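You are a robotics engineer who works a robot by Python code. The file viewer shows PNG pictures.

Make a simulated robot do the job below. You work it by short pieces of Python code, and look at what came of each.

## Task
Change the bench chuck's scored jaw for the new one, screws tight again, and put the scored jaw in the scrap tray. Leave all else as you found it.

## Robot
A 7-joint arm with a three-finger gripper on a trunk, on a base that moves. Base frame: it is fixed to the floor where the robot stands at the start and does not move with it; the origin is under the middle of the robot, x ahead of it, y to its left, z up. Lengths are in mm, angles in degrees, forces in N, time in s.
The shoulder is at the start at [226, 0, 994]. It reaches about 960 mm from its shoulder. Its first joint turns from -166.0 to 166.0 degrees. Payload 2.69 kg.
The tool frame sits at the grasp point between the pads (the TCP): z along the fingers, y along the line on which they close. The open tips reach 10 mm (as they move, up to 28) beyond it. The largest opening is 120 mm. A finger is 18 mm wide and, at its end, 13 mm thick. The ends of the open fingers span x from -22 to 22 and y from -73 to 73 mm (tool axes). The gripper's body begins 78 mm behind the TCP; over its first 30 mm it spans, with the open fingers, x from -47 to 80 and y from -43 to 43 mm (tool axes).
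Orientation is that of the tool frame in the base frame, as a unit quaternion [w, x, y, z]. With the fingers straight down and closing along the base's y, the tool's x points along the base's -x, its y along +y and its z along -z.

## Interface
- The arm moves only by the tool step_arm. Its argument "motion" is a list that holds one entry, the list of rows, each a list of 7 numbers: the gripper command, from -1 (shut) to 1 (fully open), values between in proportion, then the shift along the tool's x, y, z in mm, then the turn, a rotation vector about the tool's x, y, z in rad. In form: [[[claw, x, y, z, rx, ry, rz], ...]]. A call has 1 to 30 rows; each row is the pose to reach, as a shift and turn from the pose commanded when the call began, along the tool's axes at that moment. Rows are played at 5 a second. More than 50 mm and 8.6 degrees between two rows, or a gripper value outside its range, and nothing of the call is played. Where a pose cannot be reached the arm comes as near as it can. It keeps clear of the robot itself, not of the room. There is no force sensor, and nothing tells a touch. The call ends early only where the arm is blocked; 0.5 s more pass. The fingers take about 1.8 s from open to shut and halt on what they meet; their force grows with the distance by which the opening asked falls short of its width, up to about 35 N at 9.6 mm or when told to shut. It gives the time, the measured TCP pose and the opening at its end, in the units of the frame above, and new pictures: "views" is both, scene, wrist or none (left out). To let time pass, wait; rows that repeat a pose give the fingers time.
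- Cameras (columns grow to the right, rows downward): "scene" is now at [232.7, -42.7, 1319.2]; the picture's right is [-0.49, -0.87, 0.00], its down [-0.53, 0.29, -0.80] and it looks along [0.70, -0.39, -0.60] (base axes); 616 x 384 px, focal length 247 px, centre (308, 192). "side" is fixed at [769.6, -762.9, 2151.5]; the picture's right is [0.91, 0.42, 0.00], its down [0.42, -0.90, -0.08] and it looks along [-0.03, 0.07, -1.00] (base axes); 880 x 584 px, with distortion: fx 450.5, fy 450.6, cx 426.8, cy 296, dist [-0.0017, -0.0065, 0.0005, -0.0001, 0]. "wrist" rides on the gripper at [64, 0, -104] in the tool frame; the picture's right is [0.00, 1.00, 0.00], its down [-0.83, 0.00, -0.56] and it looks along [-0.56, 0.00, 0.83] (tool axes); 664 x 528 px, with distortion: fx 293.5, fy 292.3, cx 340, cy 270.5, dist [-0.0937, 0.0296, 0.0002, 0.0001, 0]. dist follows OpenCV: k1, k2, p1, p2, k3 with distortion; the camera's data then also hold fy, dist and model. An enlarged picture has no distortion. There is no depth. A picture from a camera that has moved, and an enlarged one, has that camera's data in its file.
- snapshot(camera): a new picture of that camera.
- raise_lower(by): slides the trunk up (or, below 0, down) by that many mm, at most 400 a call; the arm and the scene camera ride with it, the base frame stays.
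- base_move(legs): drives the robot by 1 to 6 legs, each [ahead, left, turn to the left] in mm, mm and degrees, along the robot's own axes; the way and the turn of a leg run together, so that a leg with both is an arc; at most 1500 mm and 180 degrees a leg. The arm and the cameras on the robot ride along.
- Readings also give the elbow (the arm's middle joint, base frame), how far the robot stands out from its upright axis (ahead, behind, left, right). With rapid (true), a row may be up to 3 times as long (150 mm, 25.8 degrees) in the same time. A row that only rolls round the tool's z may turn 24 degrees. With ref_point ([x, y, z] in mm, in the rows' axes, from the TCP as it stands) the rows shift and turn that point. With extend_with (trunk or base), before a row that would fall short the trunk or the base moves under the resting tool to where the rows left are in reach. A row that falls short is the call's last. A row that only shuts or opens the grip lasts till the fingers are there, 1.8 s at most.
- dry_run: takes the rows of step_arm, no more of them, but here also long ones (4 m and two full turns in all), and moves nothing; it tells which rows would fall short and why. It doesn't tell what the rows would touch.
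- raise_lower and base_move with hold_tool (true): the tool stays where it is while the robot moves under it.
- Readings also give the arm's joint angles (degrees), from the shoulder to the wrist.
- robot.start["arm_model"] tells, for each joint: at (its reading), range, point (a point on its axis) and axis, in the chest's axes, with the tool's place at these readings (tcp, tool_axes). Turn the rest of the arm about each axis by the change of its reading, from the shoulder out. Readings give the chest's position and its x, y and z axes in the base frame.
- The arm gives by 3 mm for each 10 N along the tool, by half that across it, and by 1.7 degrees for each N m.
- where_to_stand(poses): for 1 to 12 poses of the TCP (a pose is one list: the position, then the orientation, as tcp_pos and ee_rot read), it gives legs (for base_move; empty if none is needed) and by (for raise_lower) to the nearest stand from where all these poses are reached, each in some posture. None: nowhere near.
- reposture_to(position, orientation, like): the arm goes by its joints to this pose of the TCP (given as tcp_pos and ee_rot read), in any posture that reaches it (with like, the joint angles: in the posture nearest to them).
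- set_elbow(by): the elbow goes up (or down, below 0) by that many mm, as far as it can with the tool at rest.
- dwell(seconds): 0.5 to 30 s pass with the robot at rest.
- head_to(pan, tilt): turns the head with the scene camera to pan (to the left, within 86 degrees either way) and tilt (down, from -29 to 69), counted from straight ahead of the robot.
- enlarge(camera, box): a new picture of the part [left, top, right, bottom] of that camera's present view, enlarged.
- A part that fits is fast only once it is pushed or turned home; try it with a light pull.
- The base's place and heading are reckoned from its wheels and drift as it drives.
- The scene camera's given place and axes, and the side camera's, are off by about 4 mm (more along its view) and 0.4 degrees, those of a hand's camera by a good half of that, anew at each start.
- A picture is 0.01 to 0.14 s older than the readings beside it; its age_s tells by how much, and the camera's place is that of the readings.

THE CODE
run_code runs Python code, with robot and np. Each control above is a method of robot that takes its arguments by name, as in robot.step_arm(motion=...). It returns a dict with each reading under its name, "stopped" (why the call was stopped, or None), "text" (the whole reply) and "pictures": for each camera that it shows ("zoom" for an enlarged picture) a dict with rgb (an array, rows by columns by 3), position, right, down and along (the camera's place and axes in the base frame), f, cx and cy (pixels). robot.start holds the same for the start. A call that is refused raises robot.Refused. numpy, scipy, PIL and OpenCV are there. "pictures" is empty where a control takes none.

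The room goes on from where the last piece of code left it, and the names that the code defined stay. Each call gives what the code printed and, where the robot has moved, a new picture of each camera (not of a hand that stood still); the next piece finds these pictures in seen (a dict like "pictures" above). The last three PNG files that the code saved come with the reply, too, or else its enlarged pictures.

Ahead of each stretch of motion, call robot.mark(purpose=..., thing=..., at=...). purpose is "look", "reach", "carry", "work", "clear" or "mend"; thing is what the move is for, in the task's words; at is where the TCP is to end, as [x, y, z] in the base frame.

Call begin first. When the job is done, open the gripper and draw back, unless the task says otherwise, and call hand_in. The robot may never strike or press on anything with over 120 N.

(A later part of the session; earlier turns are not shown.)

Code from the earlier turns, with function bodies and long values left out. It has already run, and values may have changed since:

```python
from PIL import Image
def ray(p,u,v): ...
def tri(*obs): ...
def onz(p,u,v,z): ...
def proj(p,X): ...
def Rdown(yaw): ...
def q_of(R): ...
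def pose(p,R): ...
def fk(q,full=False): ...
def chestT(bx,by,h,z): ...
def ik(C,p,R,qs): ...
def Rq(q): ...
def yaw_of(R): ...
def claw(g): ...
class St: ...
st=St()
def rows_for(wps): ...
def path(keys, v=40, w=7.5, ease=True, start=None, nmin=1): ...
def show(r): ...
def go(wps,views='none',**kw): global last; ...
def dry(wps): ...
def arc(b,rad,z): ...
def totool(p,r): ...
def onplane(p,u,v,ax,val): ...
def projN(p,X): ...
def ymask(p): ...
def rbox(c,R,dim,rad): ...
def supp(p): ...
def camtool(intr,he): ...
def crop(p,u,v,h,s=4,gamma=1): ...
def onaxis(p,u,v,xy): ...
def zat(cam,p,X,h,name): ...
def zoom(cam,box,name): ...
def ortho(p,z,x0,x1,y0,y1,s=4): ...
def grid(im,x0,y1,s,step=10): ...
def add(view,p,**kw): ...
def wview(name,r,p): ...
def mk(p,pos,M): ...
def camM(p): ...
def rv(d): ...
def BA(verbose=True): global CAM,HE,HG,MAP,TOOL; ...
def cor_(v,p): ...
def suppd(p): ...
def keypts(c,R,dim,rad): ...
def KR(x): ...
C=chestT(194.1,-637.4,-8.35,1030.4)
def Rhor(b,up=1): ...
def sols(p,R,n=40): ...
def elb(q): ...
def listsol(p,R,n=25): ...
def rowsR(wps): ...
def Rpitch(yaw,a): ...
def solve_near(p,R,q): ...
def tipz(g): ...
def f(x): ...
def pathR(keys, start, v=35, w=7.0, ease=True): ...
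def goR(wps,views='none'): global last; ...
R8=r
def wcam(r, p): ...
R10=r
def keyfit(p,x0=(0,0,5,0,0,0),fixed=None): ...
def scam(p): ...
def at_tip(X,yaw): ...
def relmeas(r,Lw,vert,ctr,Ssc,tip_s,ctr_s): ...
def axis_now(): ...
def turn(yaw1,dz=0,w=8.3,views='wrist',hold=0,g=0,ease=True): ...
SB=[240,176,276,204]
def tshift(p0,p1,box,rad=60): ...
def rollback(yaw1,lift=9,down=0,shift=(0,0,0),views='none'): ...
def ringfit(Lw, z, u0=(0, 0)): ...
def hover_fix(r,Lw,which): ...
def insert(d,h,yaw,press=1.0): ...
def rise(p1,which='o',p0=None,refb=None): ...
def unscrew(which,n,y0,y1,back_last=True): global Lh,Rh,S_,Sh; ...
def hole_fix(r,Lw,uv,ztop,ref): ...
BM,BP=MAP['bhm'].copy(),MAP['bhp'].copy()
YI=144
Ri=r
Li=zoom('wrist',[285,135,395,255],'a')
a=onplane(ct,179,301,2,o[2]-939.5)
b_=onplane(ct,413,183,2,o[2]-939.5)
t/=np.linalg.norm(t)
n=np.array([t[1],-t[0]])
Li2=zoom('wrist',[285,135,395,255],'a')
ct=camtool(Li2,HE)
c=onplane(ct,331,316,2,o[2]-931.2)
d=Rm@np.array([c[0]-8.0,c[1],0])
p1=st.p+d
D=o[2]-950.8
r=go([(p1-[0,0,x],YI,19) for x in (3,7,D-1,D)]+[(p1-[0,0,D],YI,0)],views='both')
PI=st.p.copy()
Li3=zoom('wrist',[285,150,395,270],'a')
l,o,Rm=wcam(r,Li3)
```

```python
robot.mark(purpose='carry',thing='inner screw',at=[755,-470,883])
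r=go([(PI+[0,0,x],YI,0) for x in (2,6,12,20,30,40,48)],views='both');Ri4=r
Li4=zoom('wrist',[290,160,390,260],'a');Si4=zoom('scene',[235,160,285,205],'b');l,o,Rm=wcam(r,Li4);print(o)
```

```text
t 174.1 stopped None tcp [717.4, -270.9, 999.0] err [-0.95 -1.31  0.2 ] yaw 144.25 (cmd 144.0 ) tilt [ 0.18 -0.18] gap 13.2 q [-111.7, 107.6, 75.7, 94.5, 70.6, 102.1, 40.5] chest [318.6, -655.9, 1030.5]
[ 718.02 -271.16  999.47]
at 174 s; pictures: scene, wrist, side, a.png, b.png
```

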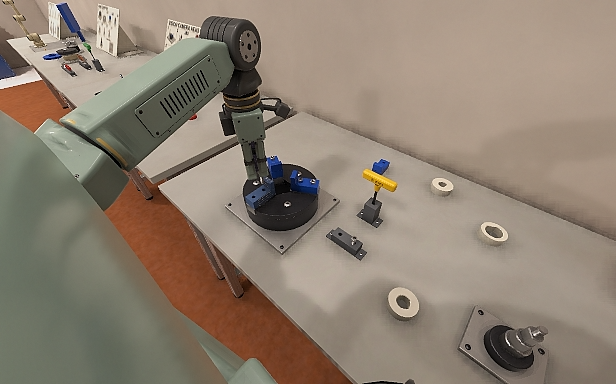

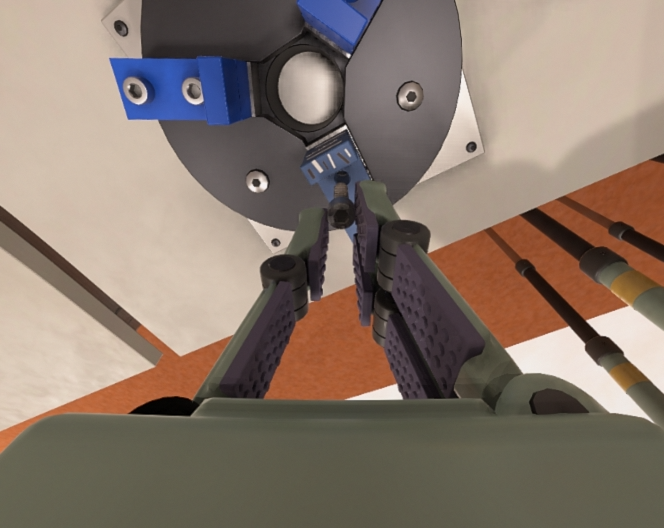

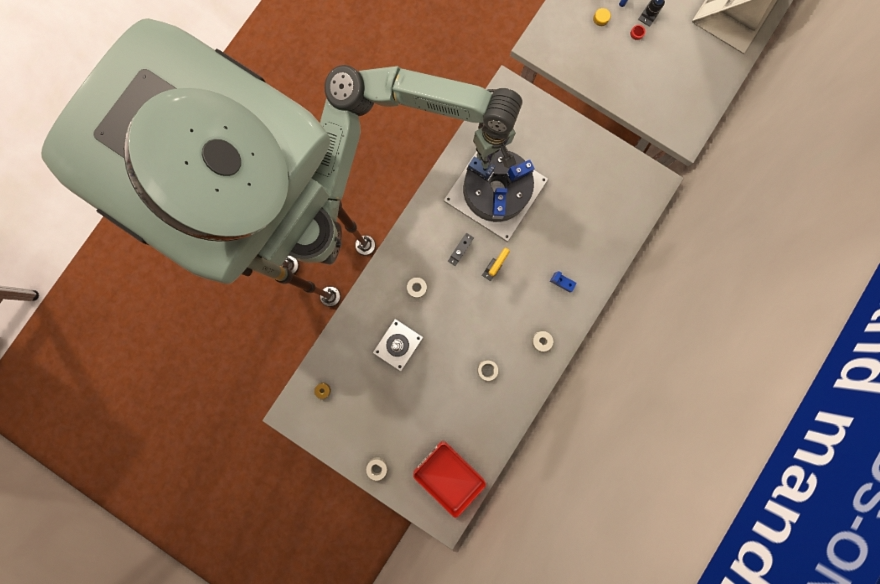

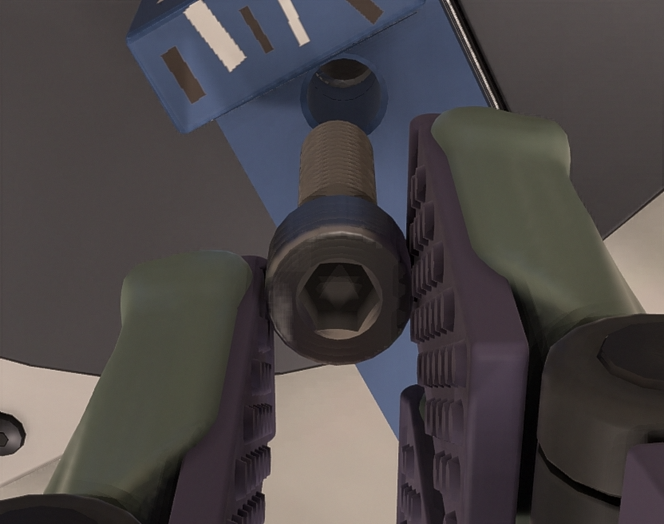

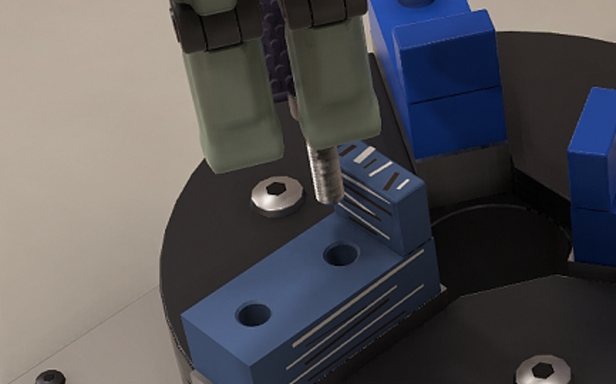

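```python
ct=camtool(Li4,HE);hd=onplane(ct,339,299,2,19.7);te=onplane(ct,337,121,2,57.7);print(hd,te)
ST2=np.r_[te[0]-4.05,te[1],57.7]
hv=BP+[1.0,1.0,6]-Rdown(172).apply(ST2)
W=path([([716,-300,1003],147,0),([745,-445,975],168,0),(hv+[-1,4,22],172,0),(hv,172,0)],v=32)
r=go(W,views='both');Rb3=r
Lb3=zoom('wrist',[290,150,390,250],'a');Sb3=zoom('scene',[322,215,372,258],'b')
```

```text
[ 8.1  -0.17 19.7 ] [12.13 -0.25 57.7 ]
t 176.5 stopped None tcp [754.5, -474.6, 906.2] err [ 0.36 -1.63 -1.51] yaw 171.85 (cmd 172.0 ) tilt [-0.11  0.01] gap 13.2 q [-103.4, 108.9, 81.6, 123.1, 69.5, 86.5, -20.5] chest [318.7, -655.8, 1031.0]
at 176 s; pictures: scene, wrist, side, a.png, b.png
```

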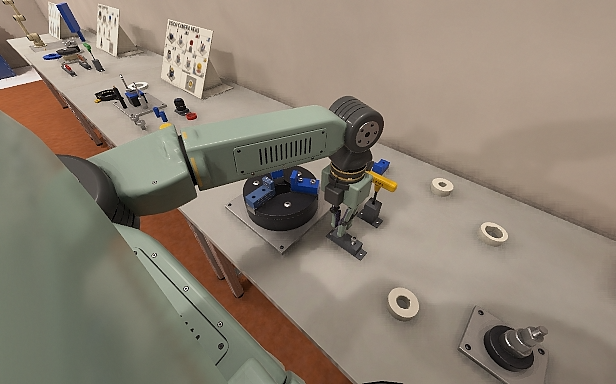

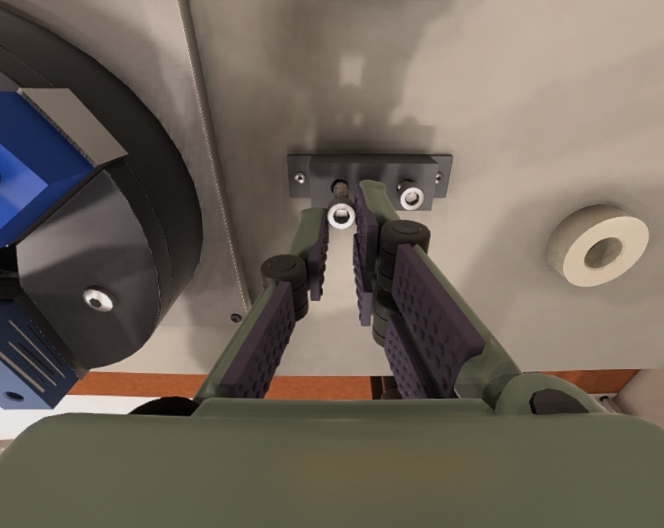

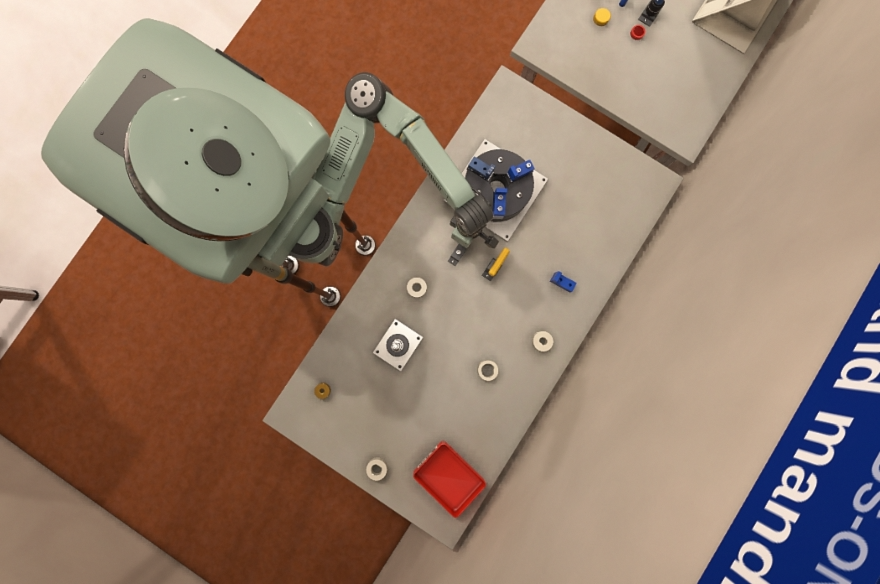

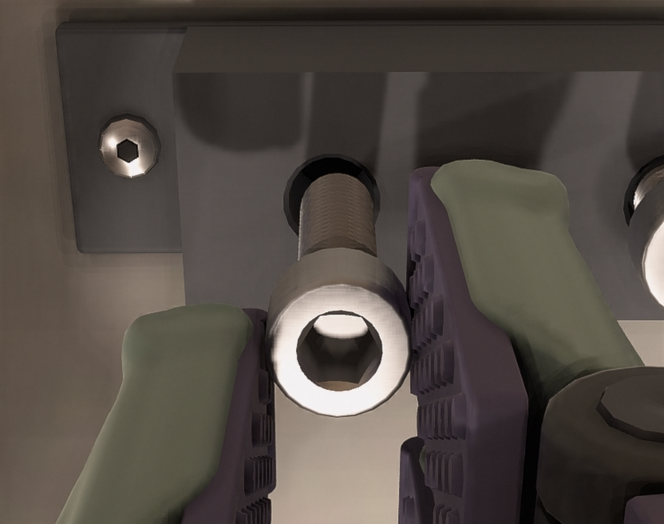

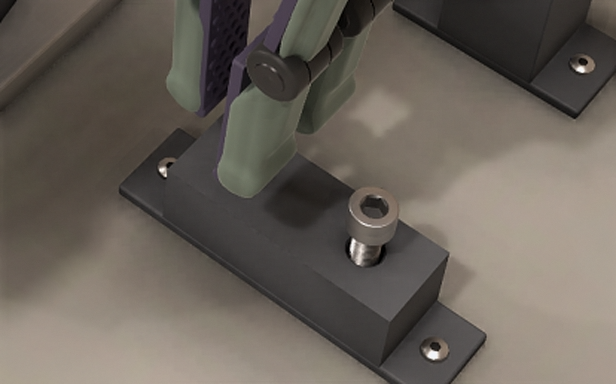

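```python
d,o=hole_fix(Rb3,Lb3,(332,202),844.0,ST2)
p1=st.p+d;D=o[2]-882.7
r=go([(p1-[0,0,x],172,0) for x in (1,4,8,14,19,D-1.5,D)],views='wrist');Lb4=zoom('wrist',[290,150,390,250],'c');o=wcam(r,Lb4)[1];print(o)
assert o[2]<885.5
PIB=st.p.copy();p0=PIB
robot.mark(purpose='clear',thing='inner screw',at=[754,-474,910])
r=go([(p0,172,21),(p0+[0,0,8],172,21),(p0+[0,0,24],172,21)])
JC=(MAP['so']+MAP['si'])/2;print(JC)
robot.mark(purpose='reach',thing='scored jaw',at=[708,-274.7,930])
hv=np.r_[JC[:2]+[1.0,1.4],965]
r=go(path([(p0+[-4,18,70],172,26),([712,-325,988],172,42),(hv+[0,-4,14],172,44),(hv,172,44)],v=38),views='both');Rj=r
Lj=zoom('wrist',[260,110,420,270],'a');Sj=zoom('scene',[322,215,372,258],'b')
```

```text
hole in tool [ 7.43 -0.79 63.  ] offset [-0.57  0.63  0.  ] tool [ 754.15 -474.37  907.  ]
t 178.2 stopped None tcp [753.1, -474.4, 883.4] err [-0.47 -2.05 -0.01] yaw 172.32 (cmd 172.0 ) tilt [-0.24 -0.1 ] gap 13.2 q [-103.3, 107.6, 84.6, 124.3, 72.3, 84.5, -21.6] chest [318.6, -655.9, 1031.0]
[ 753.2  -474.67  882.94]
t 179.4 stopped None tcp [752.7, -473.4, 906.7] err [-0.87 -1.05 -0.71] yaw 172.2 (cmd 172.0 ) tilt [ 0. -0.] gap 21.2 q [-103.7, 109.0, 81.5, 123.2, 69.5, 86.4, -20.9] chest [318.6, -655.9, 1031.0]
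[ 708.06 -274.69  926.16]
t 181.6 stopped None tcp [708.1, -274.3, 963.7] err [-0.96 -1.01 -1.3 ] yaw 172.09 (cmd 172.0 ) tilt [-0.11  0.01] gap 43.8 q [-114.4, 106.5, 78.8, 99.4, 71.6, 98.0, 11.6] chest [318.7, -655.9, 1031.0]
at 182 s; pictures: scene, wrist, side, c.png, a.png, b.png
```

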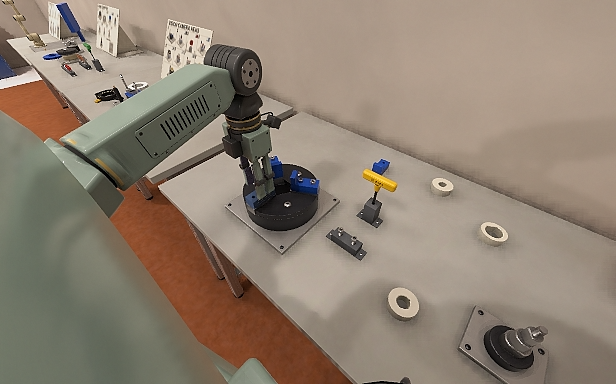

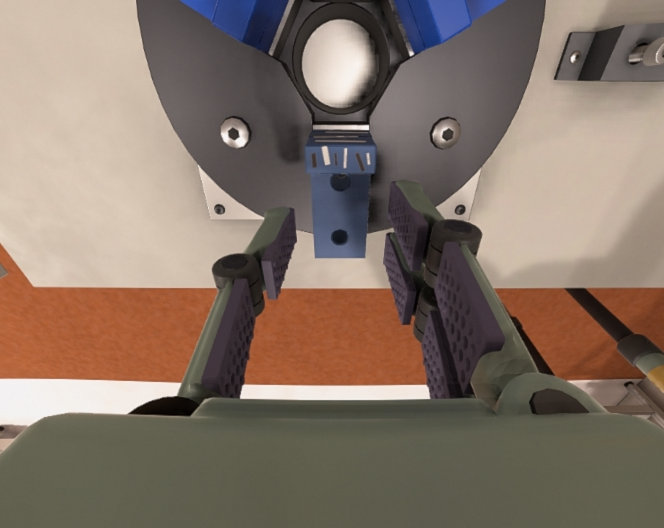

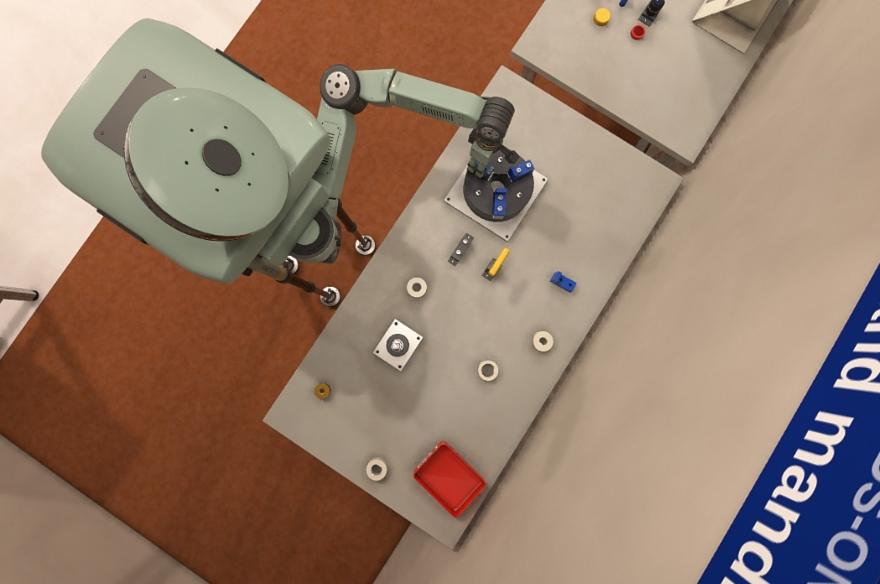

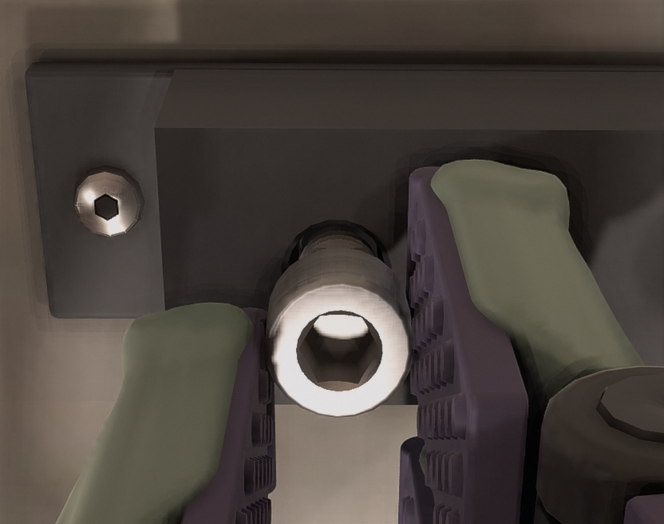

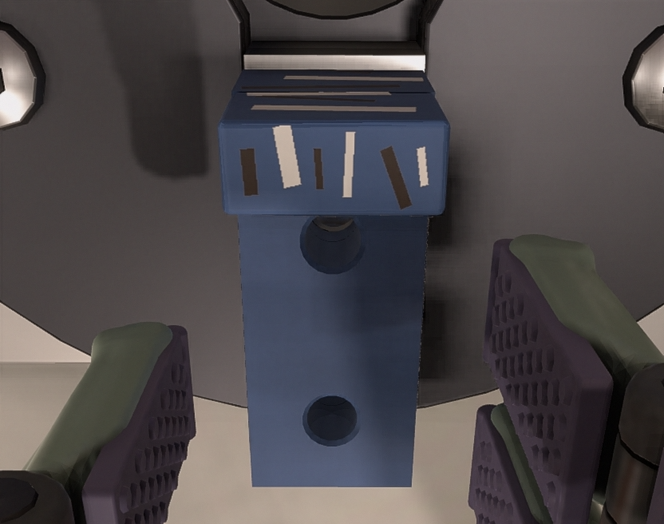

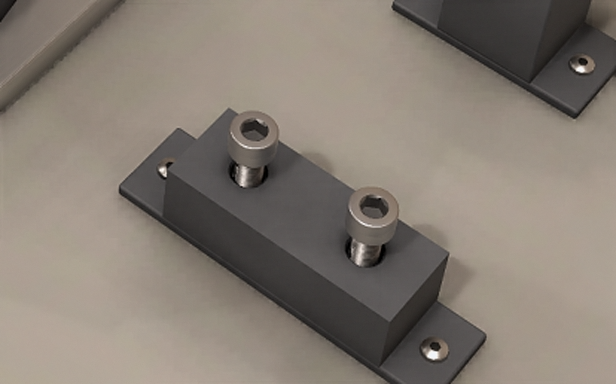

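```python
l,o,Rm=wcam(Rj,Lj);ct=camtool(Lj,HE);h1=onplane(ct,332,242,2,o[2]-918);h2=onplane(ct,331,421,2,o[2]-918);print(o,h1,h2,onplane(ct,251,486,2,o[2]-918),onplane(ct,412,486,2,o[2]-918))
d=Rm@np.r_[(h1+h2)[:2]/2,0];d[2]=0;p1=st.p+d;D=o[2]-930
r=go([(p1-[0,0,x],172,g) for x,g in ((5,44),(14,42),(24,40),(D-3,38),(D,38))]+[(p1-[0,0,D],172,0)],views='both');Rj2=r;PJ=st.p.copy()
Lj2=zoom('wrist',[190,100,490,330],'a');Lj2b=zoom('wrist',[280,125,400,225],'lj2b');Sj2=zoom('scene',[235,160,285,205],'sj2');print(wcam(r,Lj2)[1],PJ)
robot.mark(purpose='carry',thing='scored jaw',at=[985,-1095,856])
r=go([(PJ+[0,0,x],172,0) for x in (2,7,16,30,48,62)],views='both');Rj3=r
Sj3=zoom('scene',[235,165,285,215],'b');Lj3=zoom('wrist',[190,70,490,300],'c')
```

```text
[ 707.92 -274.34  964.2 ] [15.97 -0.79 46.2 ] [-16.16  -0.86  46.2 ] [-29.87 -15.87  46.2 ] [-29.77  14.41  46.2 ]
t 183.6 stopped None tcp [708.6, -274.3, 931.0] err [-0.48 -1.84  0.2 ] yaw 172.09 (cmd 172.0 ) tilt [-0.11  0.01] gap 30.1 q [-114.6, 104.1, 81.4, 101.4, 74.3, 95.4, 11.1] chest [318.6, -656.1, 1031.0]
[ 708.52 -274.67  930.83] [ 709.08 -272.46  930.8 ]
t 185.3 stopped None tcp [707.8, -273.7, 993.2] err [-1.28 -1.24  0.4 ] yaw 172.09 (cmd 172.0 ) tilt [-0.11  0.01] gap 30.1 q [-113.9, 108.5, 76.8, 97.1, 69.7, 100.2, 12.5] chest [318.7, -655.8, 1031.0]
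at 185 s; pictures: scene, wrist, side, sj2.png, b.png, c.png
```

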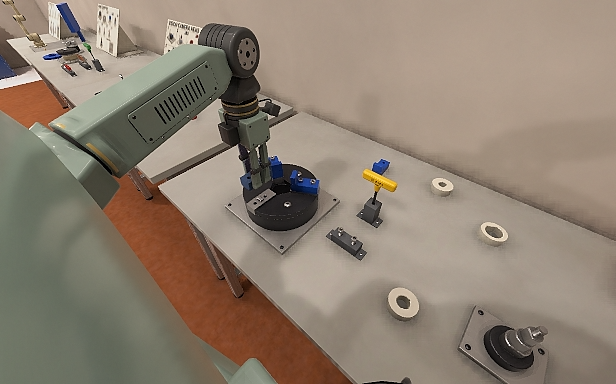

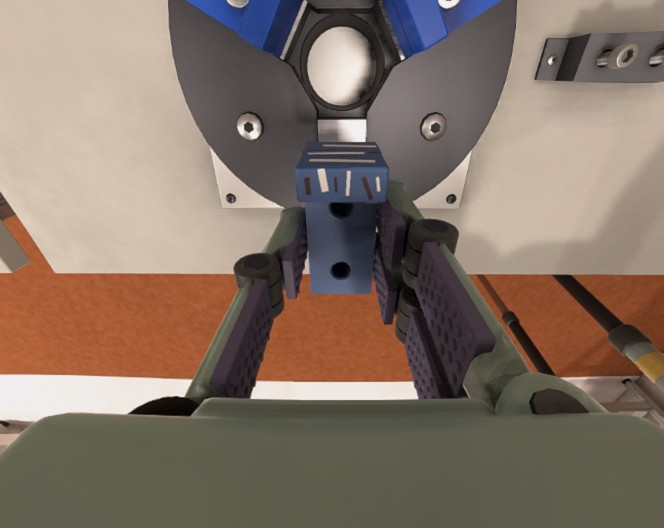

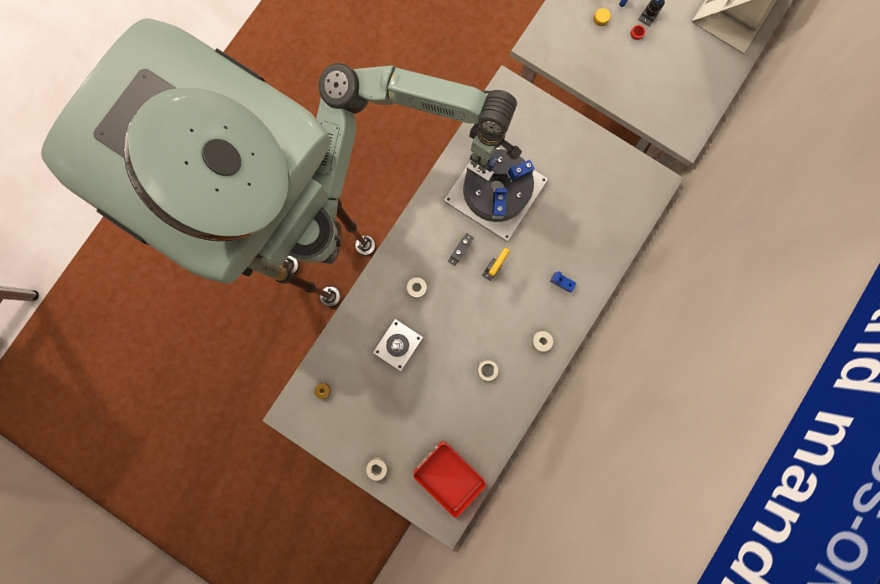

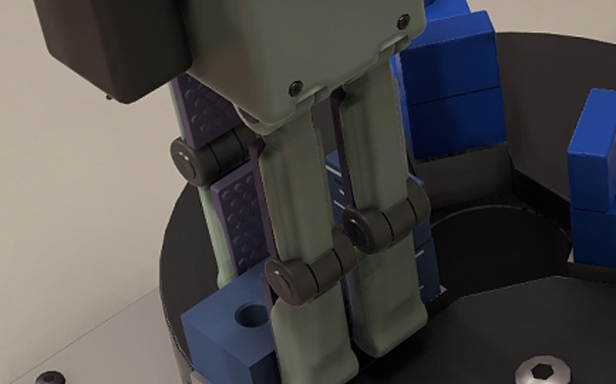

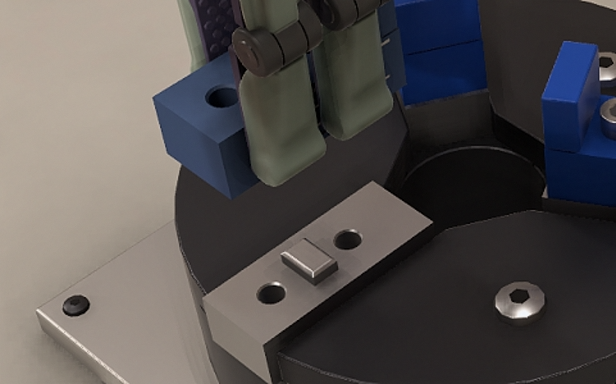

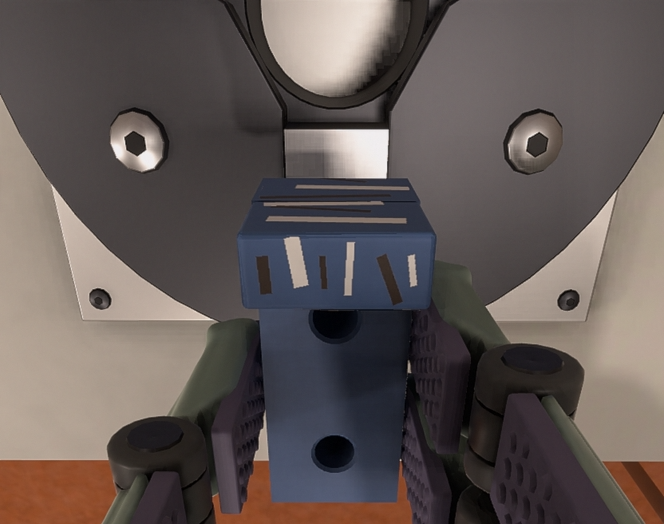

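```python
Dt=zoom('side',[400,425,500,530],'a');dt=cor_('sd',Dt)
w8,_,_=wcam(R8,R8['pictures']['wrist']);w10,_,_=wcam(R10,R10['pictures']['wrist'])
print(tri((dt,404,97),(w8,556,225),(w10,573,194)),tri((dt,240,275),(w8,598,225),(w10,615,190)))
for z in (860,):
    print([onz(dt,u,v,z) for u,v in [(403,100),(238,277),(473,512),(638,330)]])
print('floor',[onz(dt,u,v,821) for u,v in [(437,137),(281,291),(470,470),(615,317)]])
TR=np.array([985,-1100,821+34.5+1]);
W=path([([715,-295,1020],172,0),([790,-510,1030],170,0),([900,-850,1010],165,0),([975,-1075,940],160,0),([TR[0],TR[1],905],160,0)],v=48)
W2=path([(TR,160,0)],v=18,start=W[-1]);print(len(W),len(W2));dry(W[1::2]+[W[-1]]+W2)
q=np.array(Rj3['joint angles'])
for p,y,g in W[::3]+[W2[-1]]:
    q,e=ik(C,p,Rdown(y),q);print(np.round(p),np.round(q),round(e,1),np.round(elb(q)))
```

```text
(array([  943.24, -1018.06,   872.39]), array([2.34, 4.74, 5.4 ])) (array([  910.53, -1132.53,   864.27]), array([1.47, 1.39, 2.85]))
[array([  947.18, -1020.96,   860.  ]), array([  909.05, -1135.35,   860.  ]), array([ 1064.42, -1188.01,   860.  ]), array([ 1102.2 , -1072.62,   860.  ])]
floor [array([  976.5 , -1037.98,   821.  ]), array([  936.37, -1143.17,   821.  ]), array([ 1062.98, -1182.36,   821.  ]), array([ 1098.61, -1080.9 ,   821.  ])]
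22 5
every row is in reach
[ 713. -287. 1010.] [-113.  110.   75.   97.   68.  101.   11.] 0.0 [ 364. -337. 1162.]
[ 753. -405. 1025.] [-107.  115.   72.  107.   61.   98.   -5.] 0.0 [ 403. -347. 1192.]
[ 797. -532. 1029.] [-94. 121.  73. 111.  55.  93. -21.] 0.0 [ 476. -370. 1223.]
[ 838. -659. 1021.] [-73. 121.  76. 108.  56.  92. -36.] 0.0 [ 578. -410. 1223.]
[ 880. -787. 1014.] [-50. 121.  83.  98.  58.  92. -45.] 0.0 [ 670. -494. 1219.]
[ 921. -912.  991.] [-26. 117.  92.  81.  63.  93. -47.] 0.0 [ 733. -604. 1194.]
[  961. -1034.   953.] [ -2. 110.  99.  54.  69.  95. -40.] 0.0 [ 752. -742. 1146.]
[  985. -1100.   905.] [ 19. 101. 103.  21.  74.  96. -27.] 0.0 [ 717. -861. 1093.]
[  985. -1100.   856.] [ 15.  99. 104.  29.  74.  91. -31.] 0.0 [ 732. -842. 1076.]
at 185 s; pictures: scene, wrist, side, a.png
```

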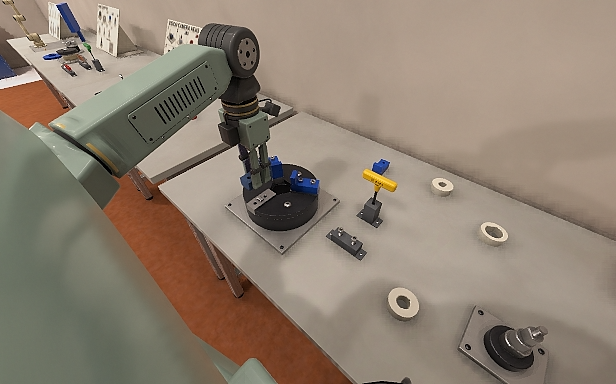

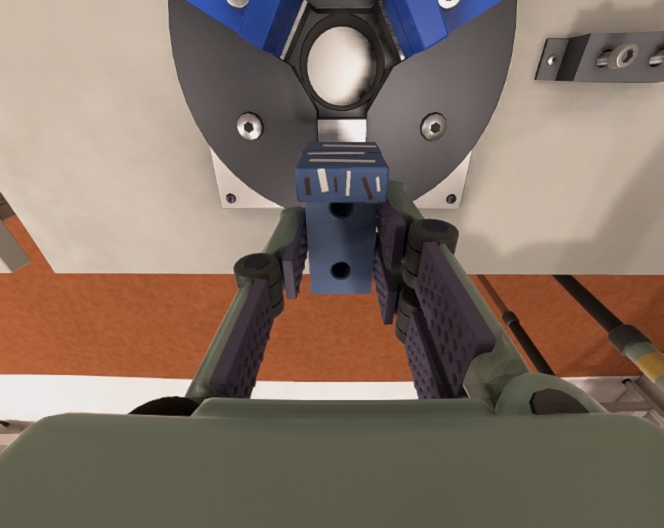

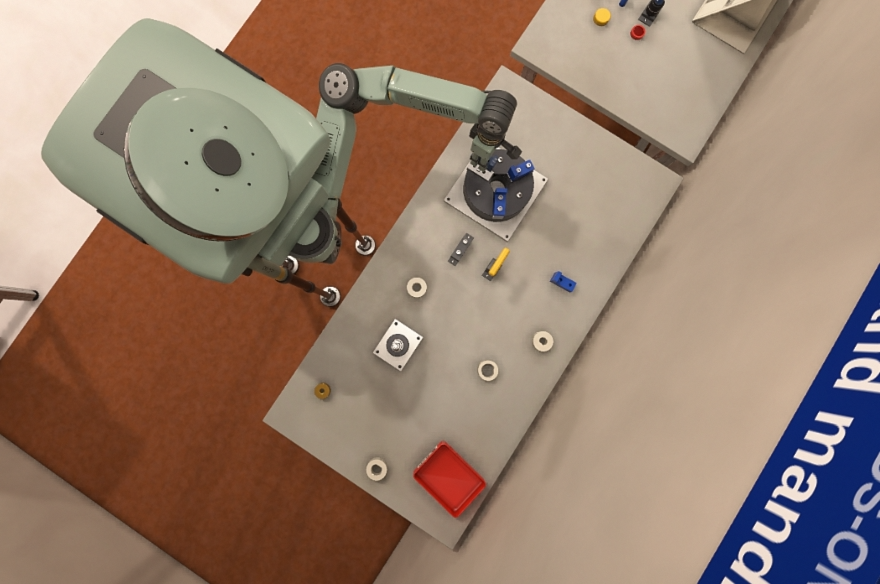

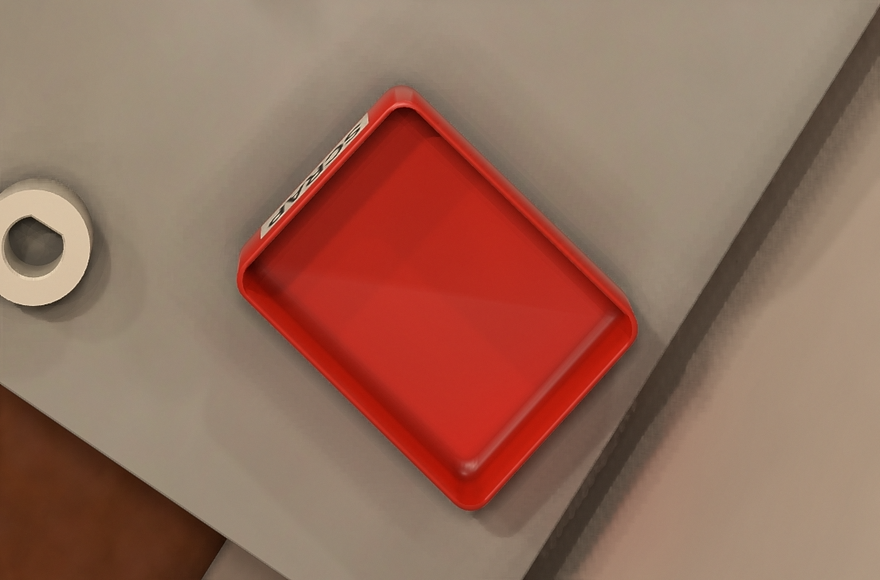

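```python
TR=np.array([981,-1090,0.])
W=path([([715,-295,1020],172,0),([790,-510,1030],170,0),([900,-850,1010],165,0),([970,-1068,940],161.5,0),([TR[0],TR[1],900],161.5,0)],v=46)
r=go(W,views='both');Rt=r
Dt2=zoom('side',[400,425,500,530],'a')
```

```text
t 190.1 stopped None tcp [981.5, -1091.2, 899.9] err [ 0.5 -1.2 -0.1] yaw 161.58 (cmd 161.5 ) tilt [ 0. -0.] gap 30.1 q [12.3, 101.3, 98.9, 32.3, 76.5, 95.0, -34.2] chest [318.8, -656.0, 1030.8]
at 190 s; pictures: scene, wrist, side, a.png
```

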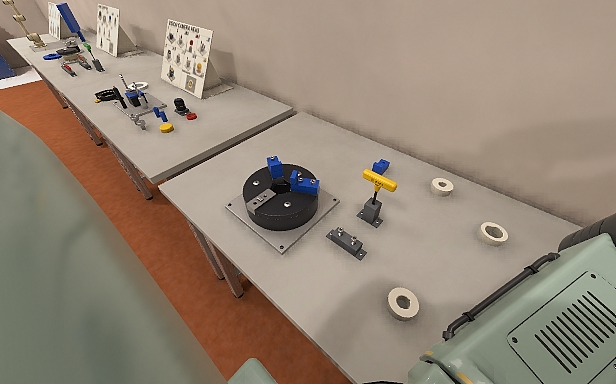

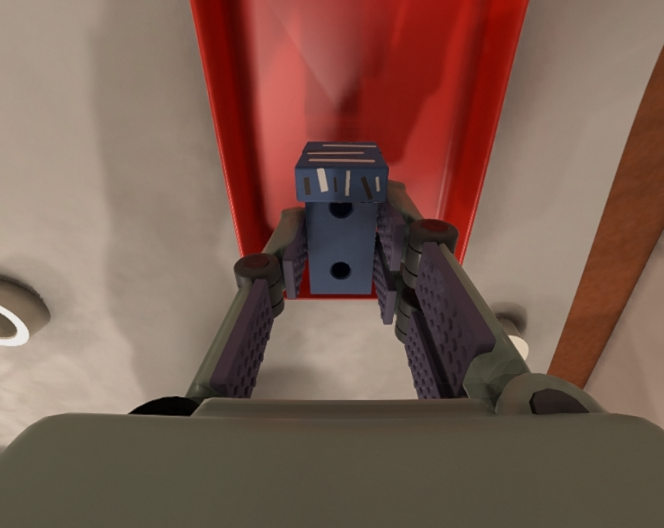

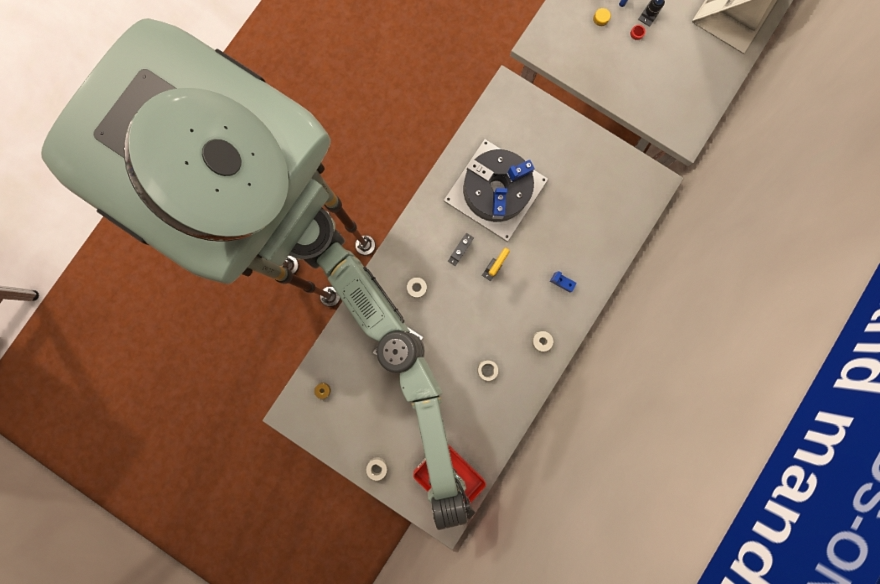

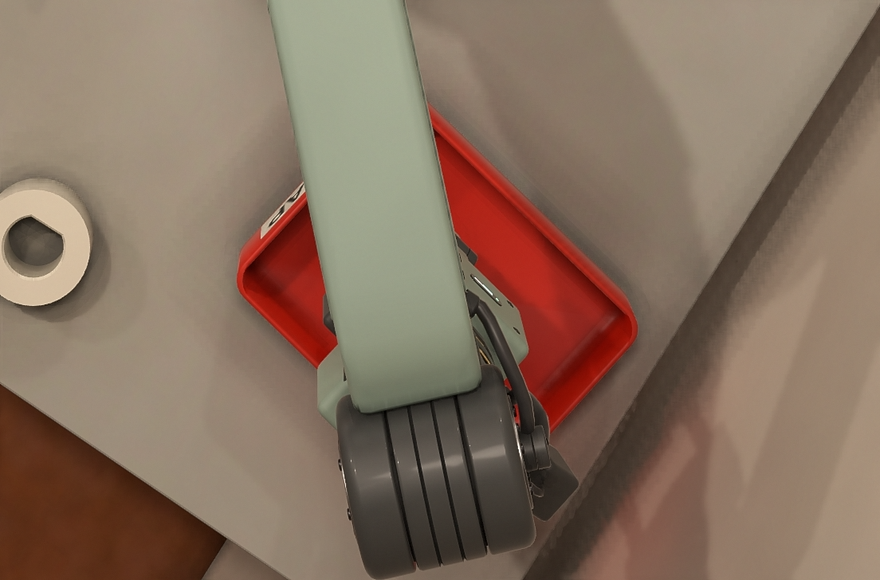

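```python
Sseat=zoom('scene',SB,'b');Dseat=zoom('side',[455,145,515,190],'c')
p1=st.p+Rdown(161.5).apply([3,2,0])
r=go([(p1-[0,0,x],161.5,0) for x in (7,20,32,40,43,44.5)],views='both');Lt=zoom('wrist',[190,70,490,330],'a');print(wcam(r,Lt)[1])
```

```text
t 191.4 stopped None tcp [983.2, -1093.8, 857.5] err [-0.01 -0.95  2.  ] yaw 161.58 (cmd 161.5 ) tilt [ 0. -0.] gap 30.1 q [11.9, 98.2, 99.7, 33.7, 77.5, 91.5, -34.9] chest [318.5, -655.9, 1030.9]
[  984.18 -1094.46   857.05]
at 191 s; pictures: scene, wrist, side, b.png, c.png, a.png
```

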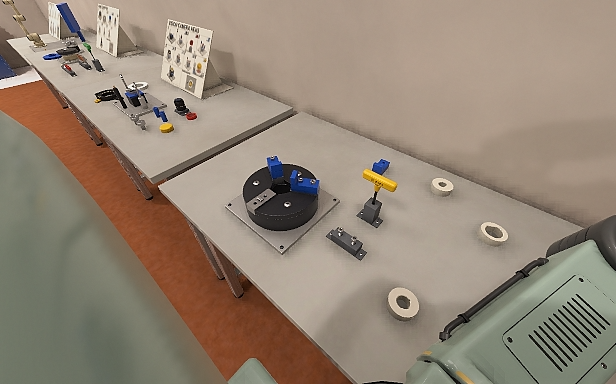

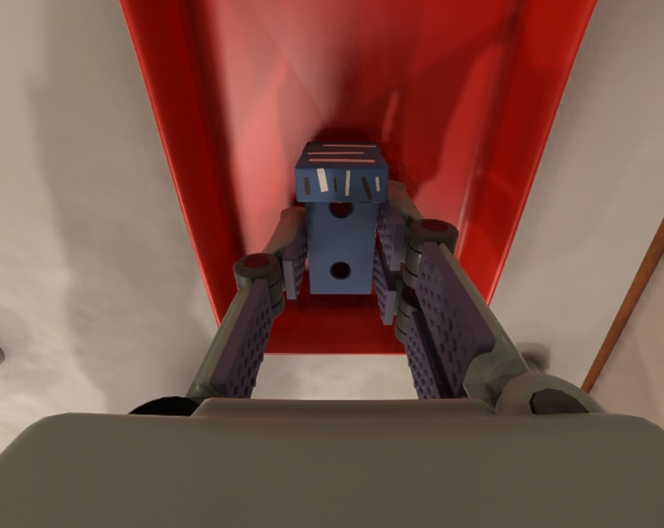

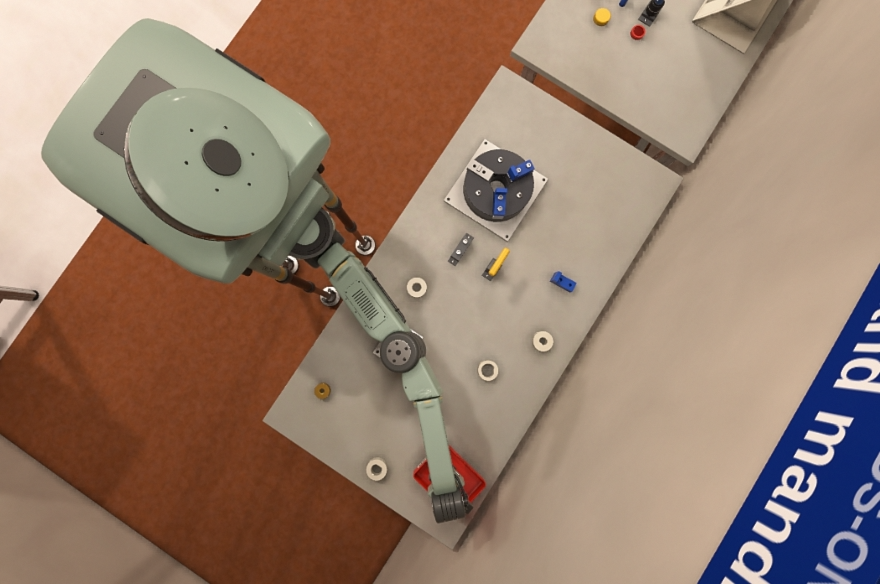

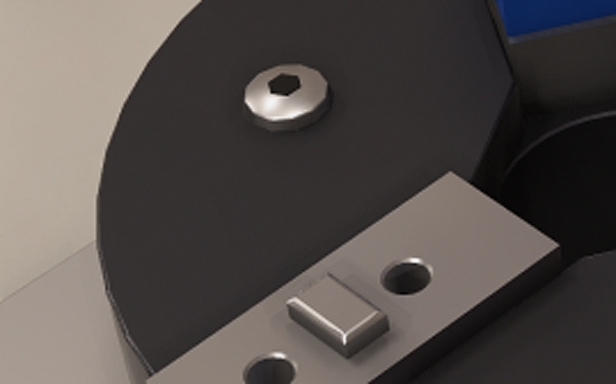

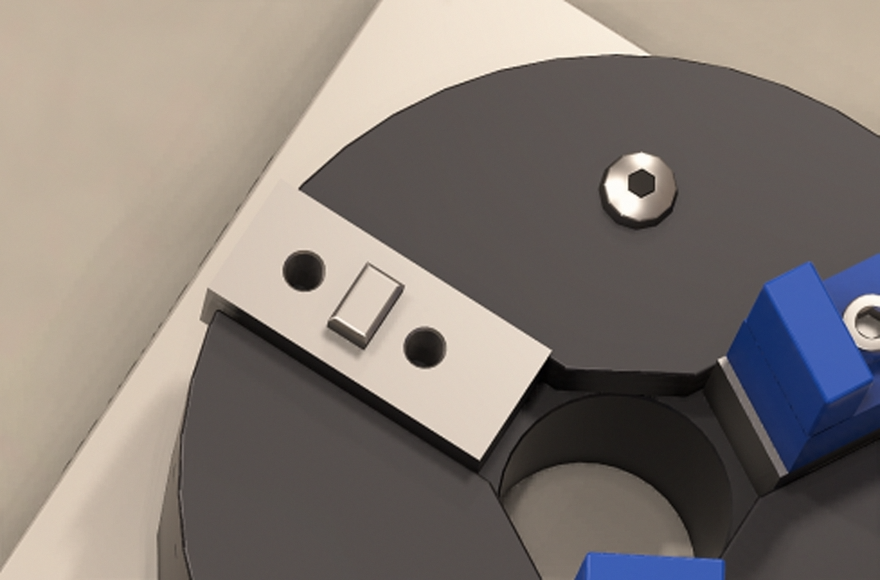

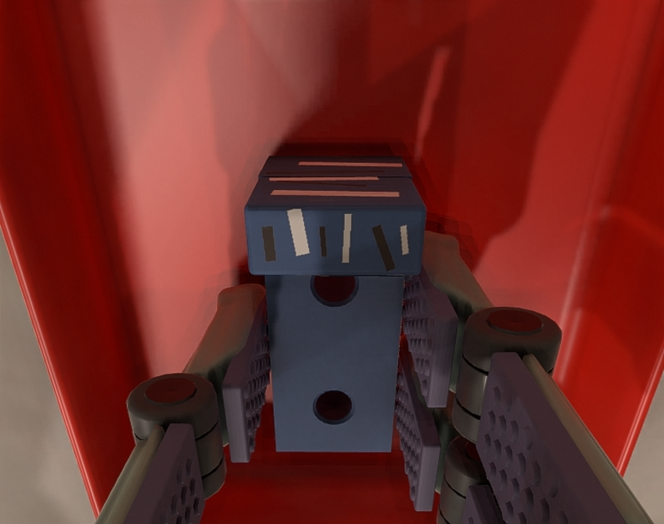

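```python
p0=st.p.copy()
robot.mark(purpose='clear',thing='scored jaw',at=[980,-1088,915])
r=go([(p0+[0,0,1],161.5,44),(p0+[0,0,10],161.5,44),(p0+[-1,1,32],161.5,44),(p0+[-4,6,58],161.5,44)],views='wrist');Image.fromarray(r['pictures']['wrist']['rgb']).save('c.png')
NJ=np.array([1078.0,-454.4]);YN=176.55
robot.mark(purpose='reach',thing='new jaw',at=[1078,-454.4,853])
hv=np.r_[NJ+[.5,1.0],893]
W=path([([985,-1020,935],163,44),([1070,-520,925],175,46),(hv+[0,-6,10],YN,46),(hv,YN,46)],v=46);dry(W)
r=go(W,views='both');Rn=r
Ln=zoom('wrist',[260,110,420,290],'a');Dt3=zoom('side',[400,425,500,530],'b')
```

```text
t 192.7 stopped None tcp [978.6, -1085.8, 914.3] err [-0.61  1.05  0.8 ] yaw 161.58 (cmd 161.5 ) tilt [ 0.11 -0.02] gap 43.3 q [11.3, 102.6, 98.3, 34.0, 76.2, 95.9, -35.0] chest [318.6, -655.9, 1030.8]
every row is in reach
t 196.5 stopped None tcp [1077.7, -454.0, 891.4] err [-0.8 -0.6 -1.6] yaw 176.56 (cmd 176.55 ) tilt [-0.24 -0.22] gap 46.1 q [-46.0, 101.4, 98.3, 39.0, 76.3, 93.8, 2.5] chest [318.6, -655.9, 1030.4]
at 196 s; pictures: scene, wrist, side, c.png, a.png, b.png
```

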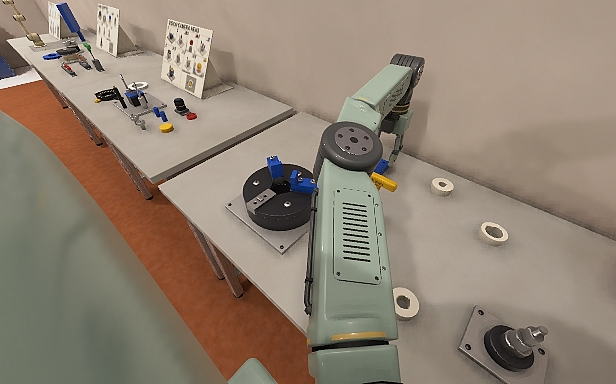

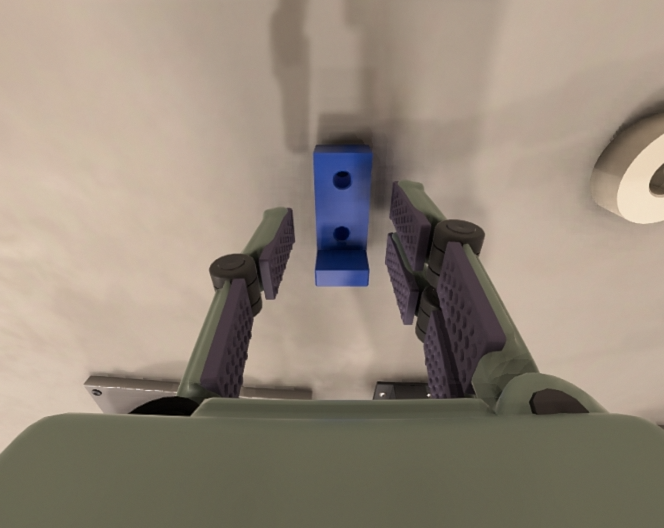

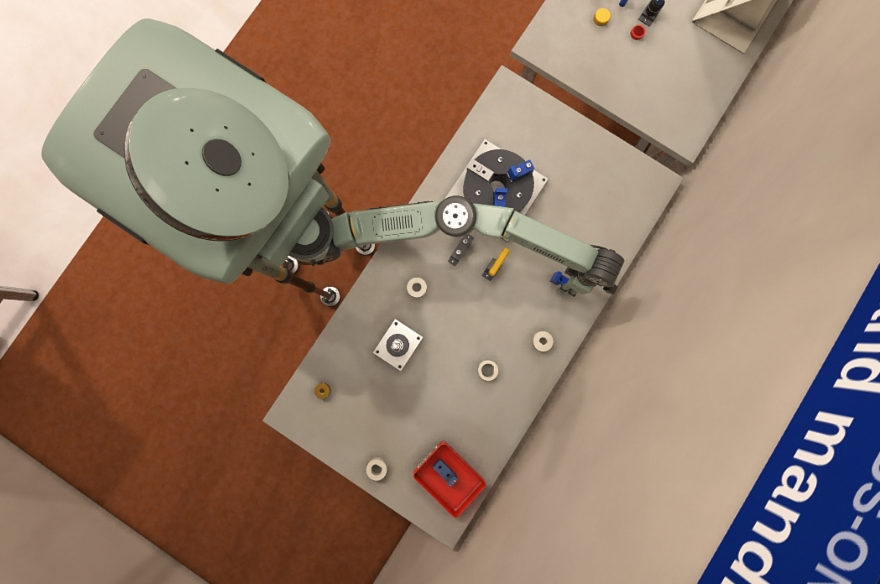

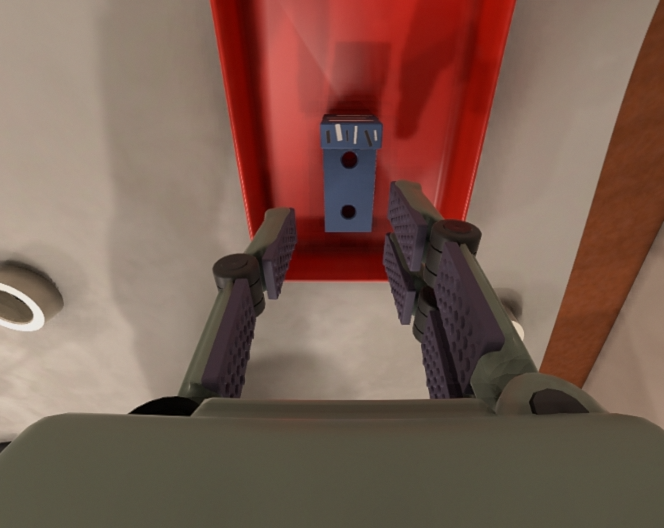

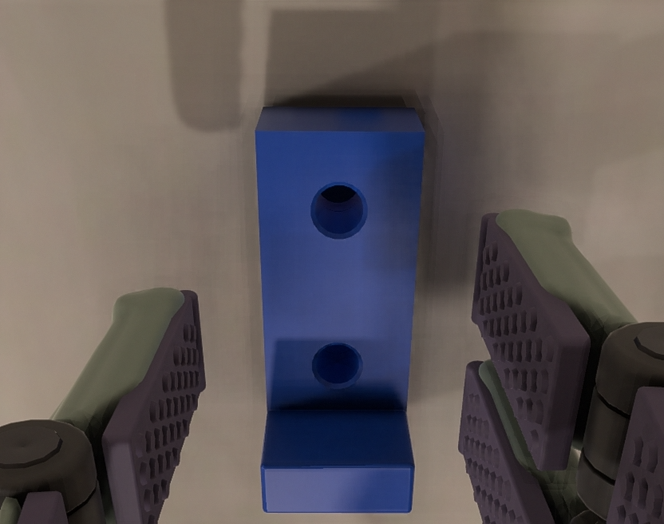

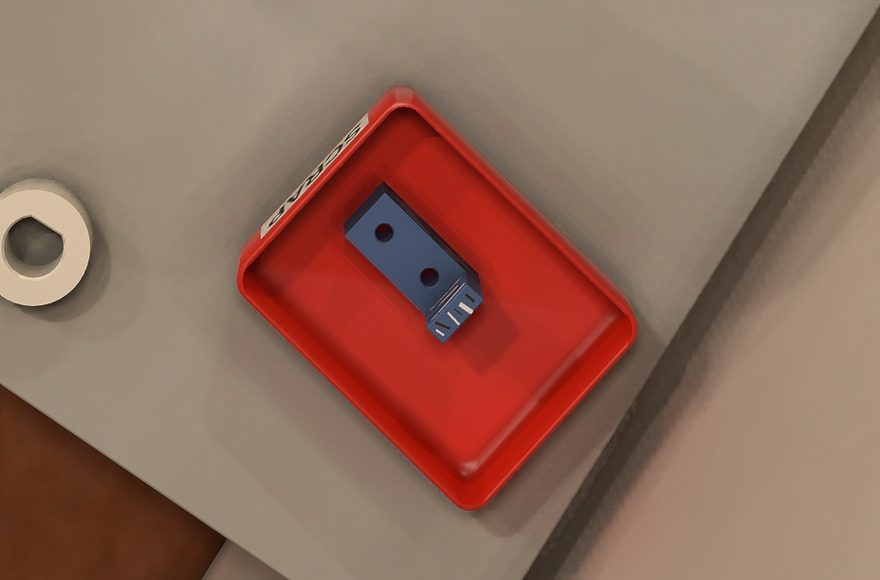

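```python
l,o,Rm=wcam(Rn,Ln);ct=camtool(Ln,HE);zt=o[2]-840
h1=onplane(ct,339,210,2,zt);h2=onplane(ct,337,365,2,zt);c1,c2=onplane(ct,256,131,2,zt),onplane(ct,424,132,2,zt);print(o,h1,h2,c1,c2,np.linalg.norm(h1-h2),np.linalg.norm(c1-c2))
dy=-np.degrees(np.arctan2((h1-h2)[1],(h1-h2)[0]));print('yaw corr',dy)
d=Rm@np.r_[(h1+h2)[:2]/2,0];d[2]=0;p1=st.p+d;D=o[2]-853;YN2=YN+dy*.7
r=go([(p1-[0,0,x],YN2,g) for x,g in ((5,46),(16,44),(28,41),(D-3,38),(D,38))]+[(p1-[0,0,D],YN2,0)],views='both');Rn2=r;PN=st.p.copy()
Ln2=zoom('wrist',[260,130,420,330],'a');print(wcam(r,Ln2)[1])
```

```text
[1078.34 -454.07  891.89] [15.35  0.52 51.89] [-16.69   0.36  51.89] [ 29.2  -14.28  51.89] [29.13 15.47 51.89] 32.03661534282245 29.748484058875533
yaw corr -0.28179342349869185
t 198.6 stopped None tcp [1077.8, -455.1, 854.3] err [-0.01 -1.3   0.19] yaw 176.56 (cmd 176.35 ) tilt [-0.12 -0.11] gap 30.1 q [-47.2, 98.8, 99.2, 42.0, 77.3, 90.6, 1.0] chest [318.6, -655.9, 1030.4]
[1078.32 -454.49  854.62]
at 199 s; pictures: scene, wrist, side, a.png
```

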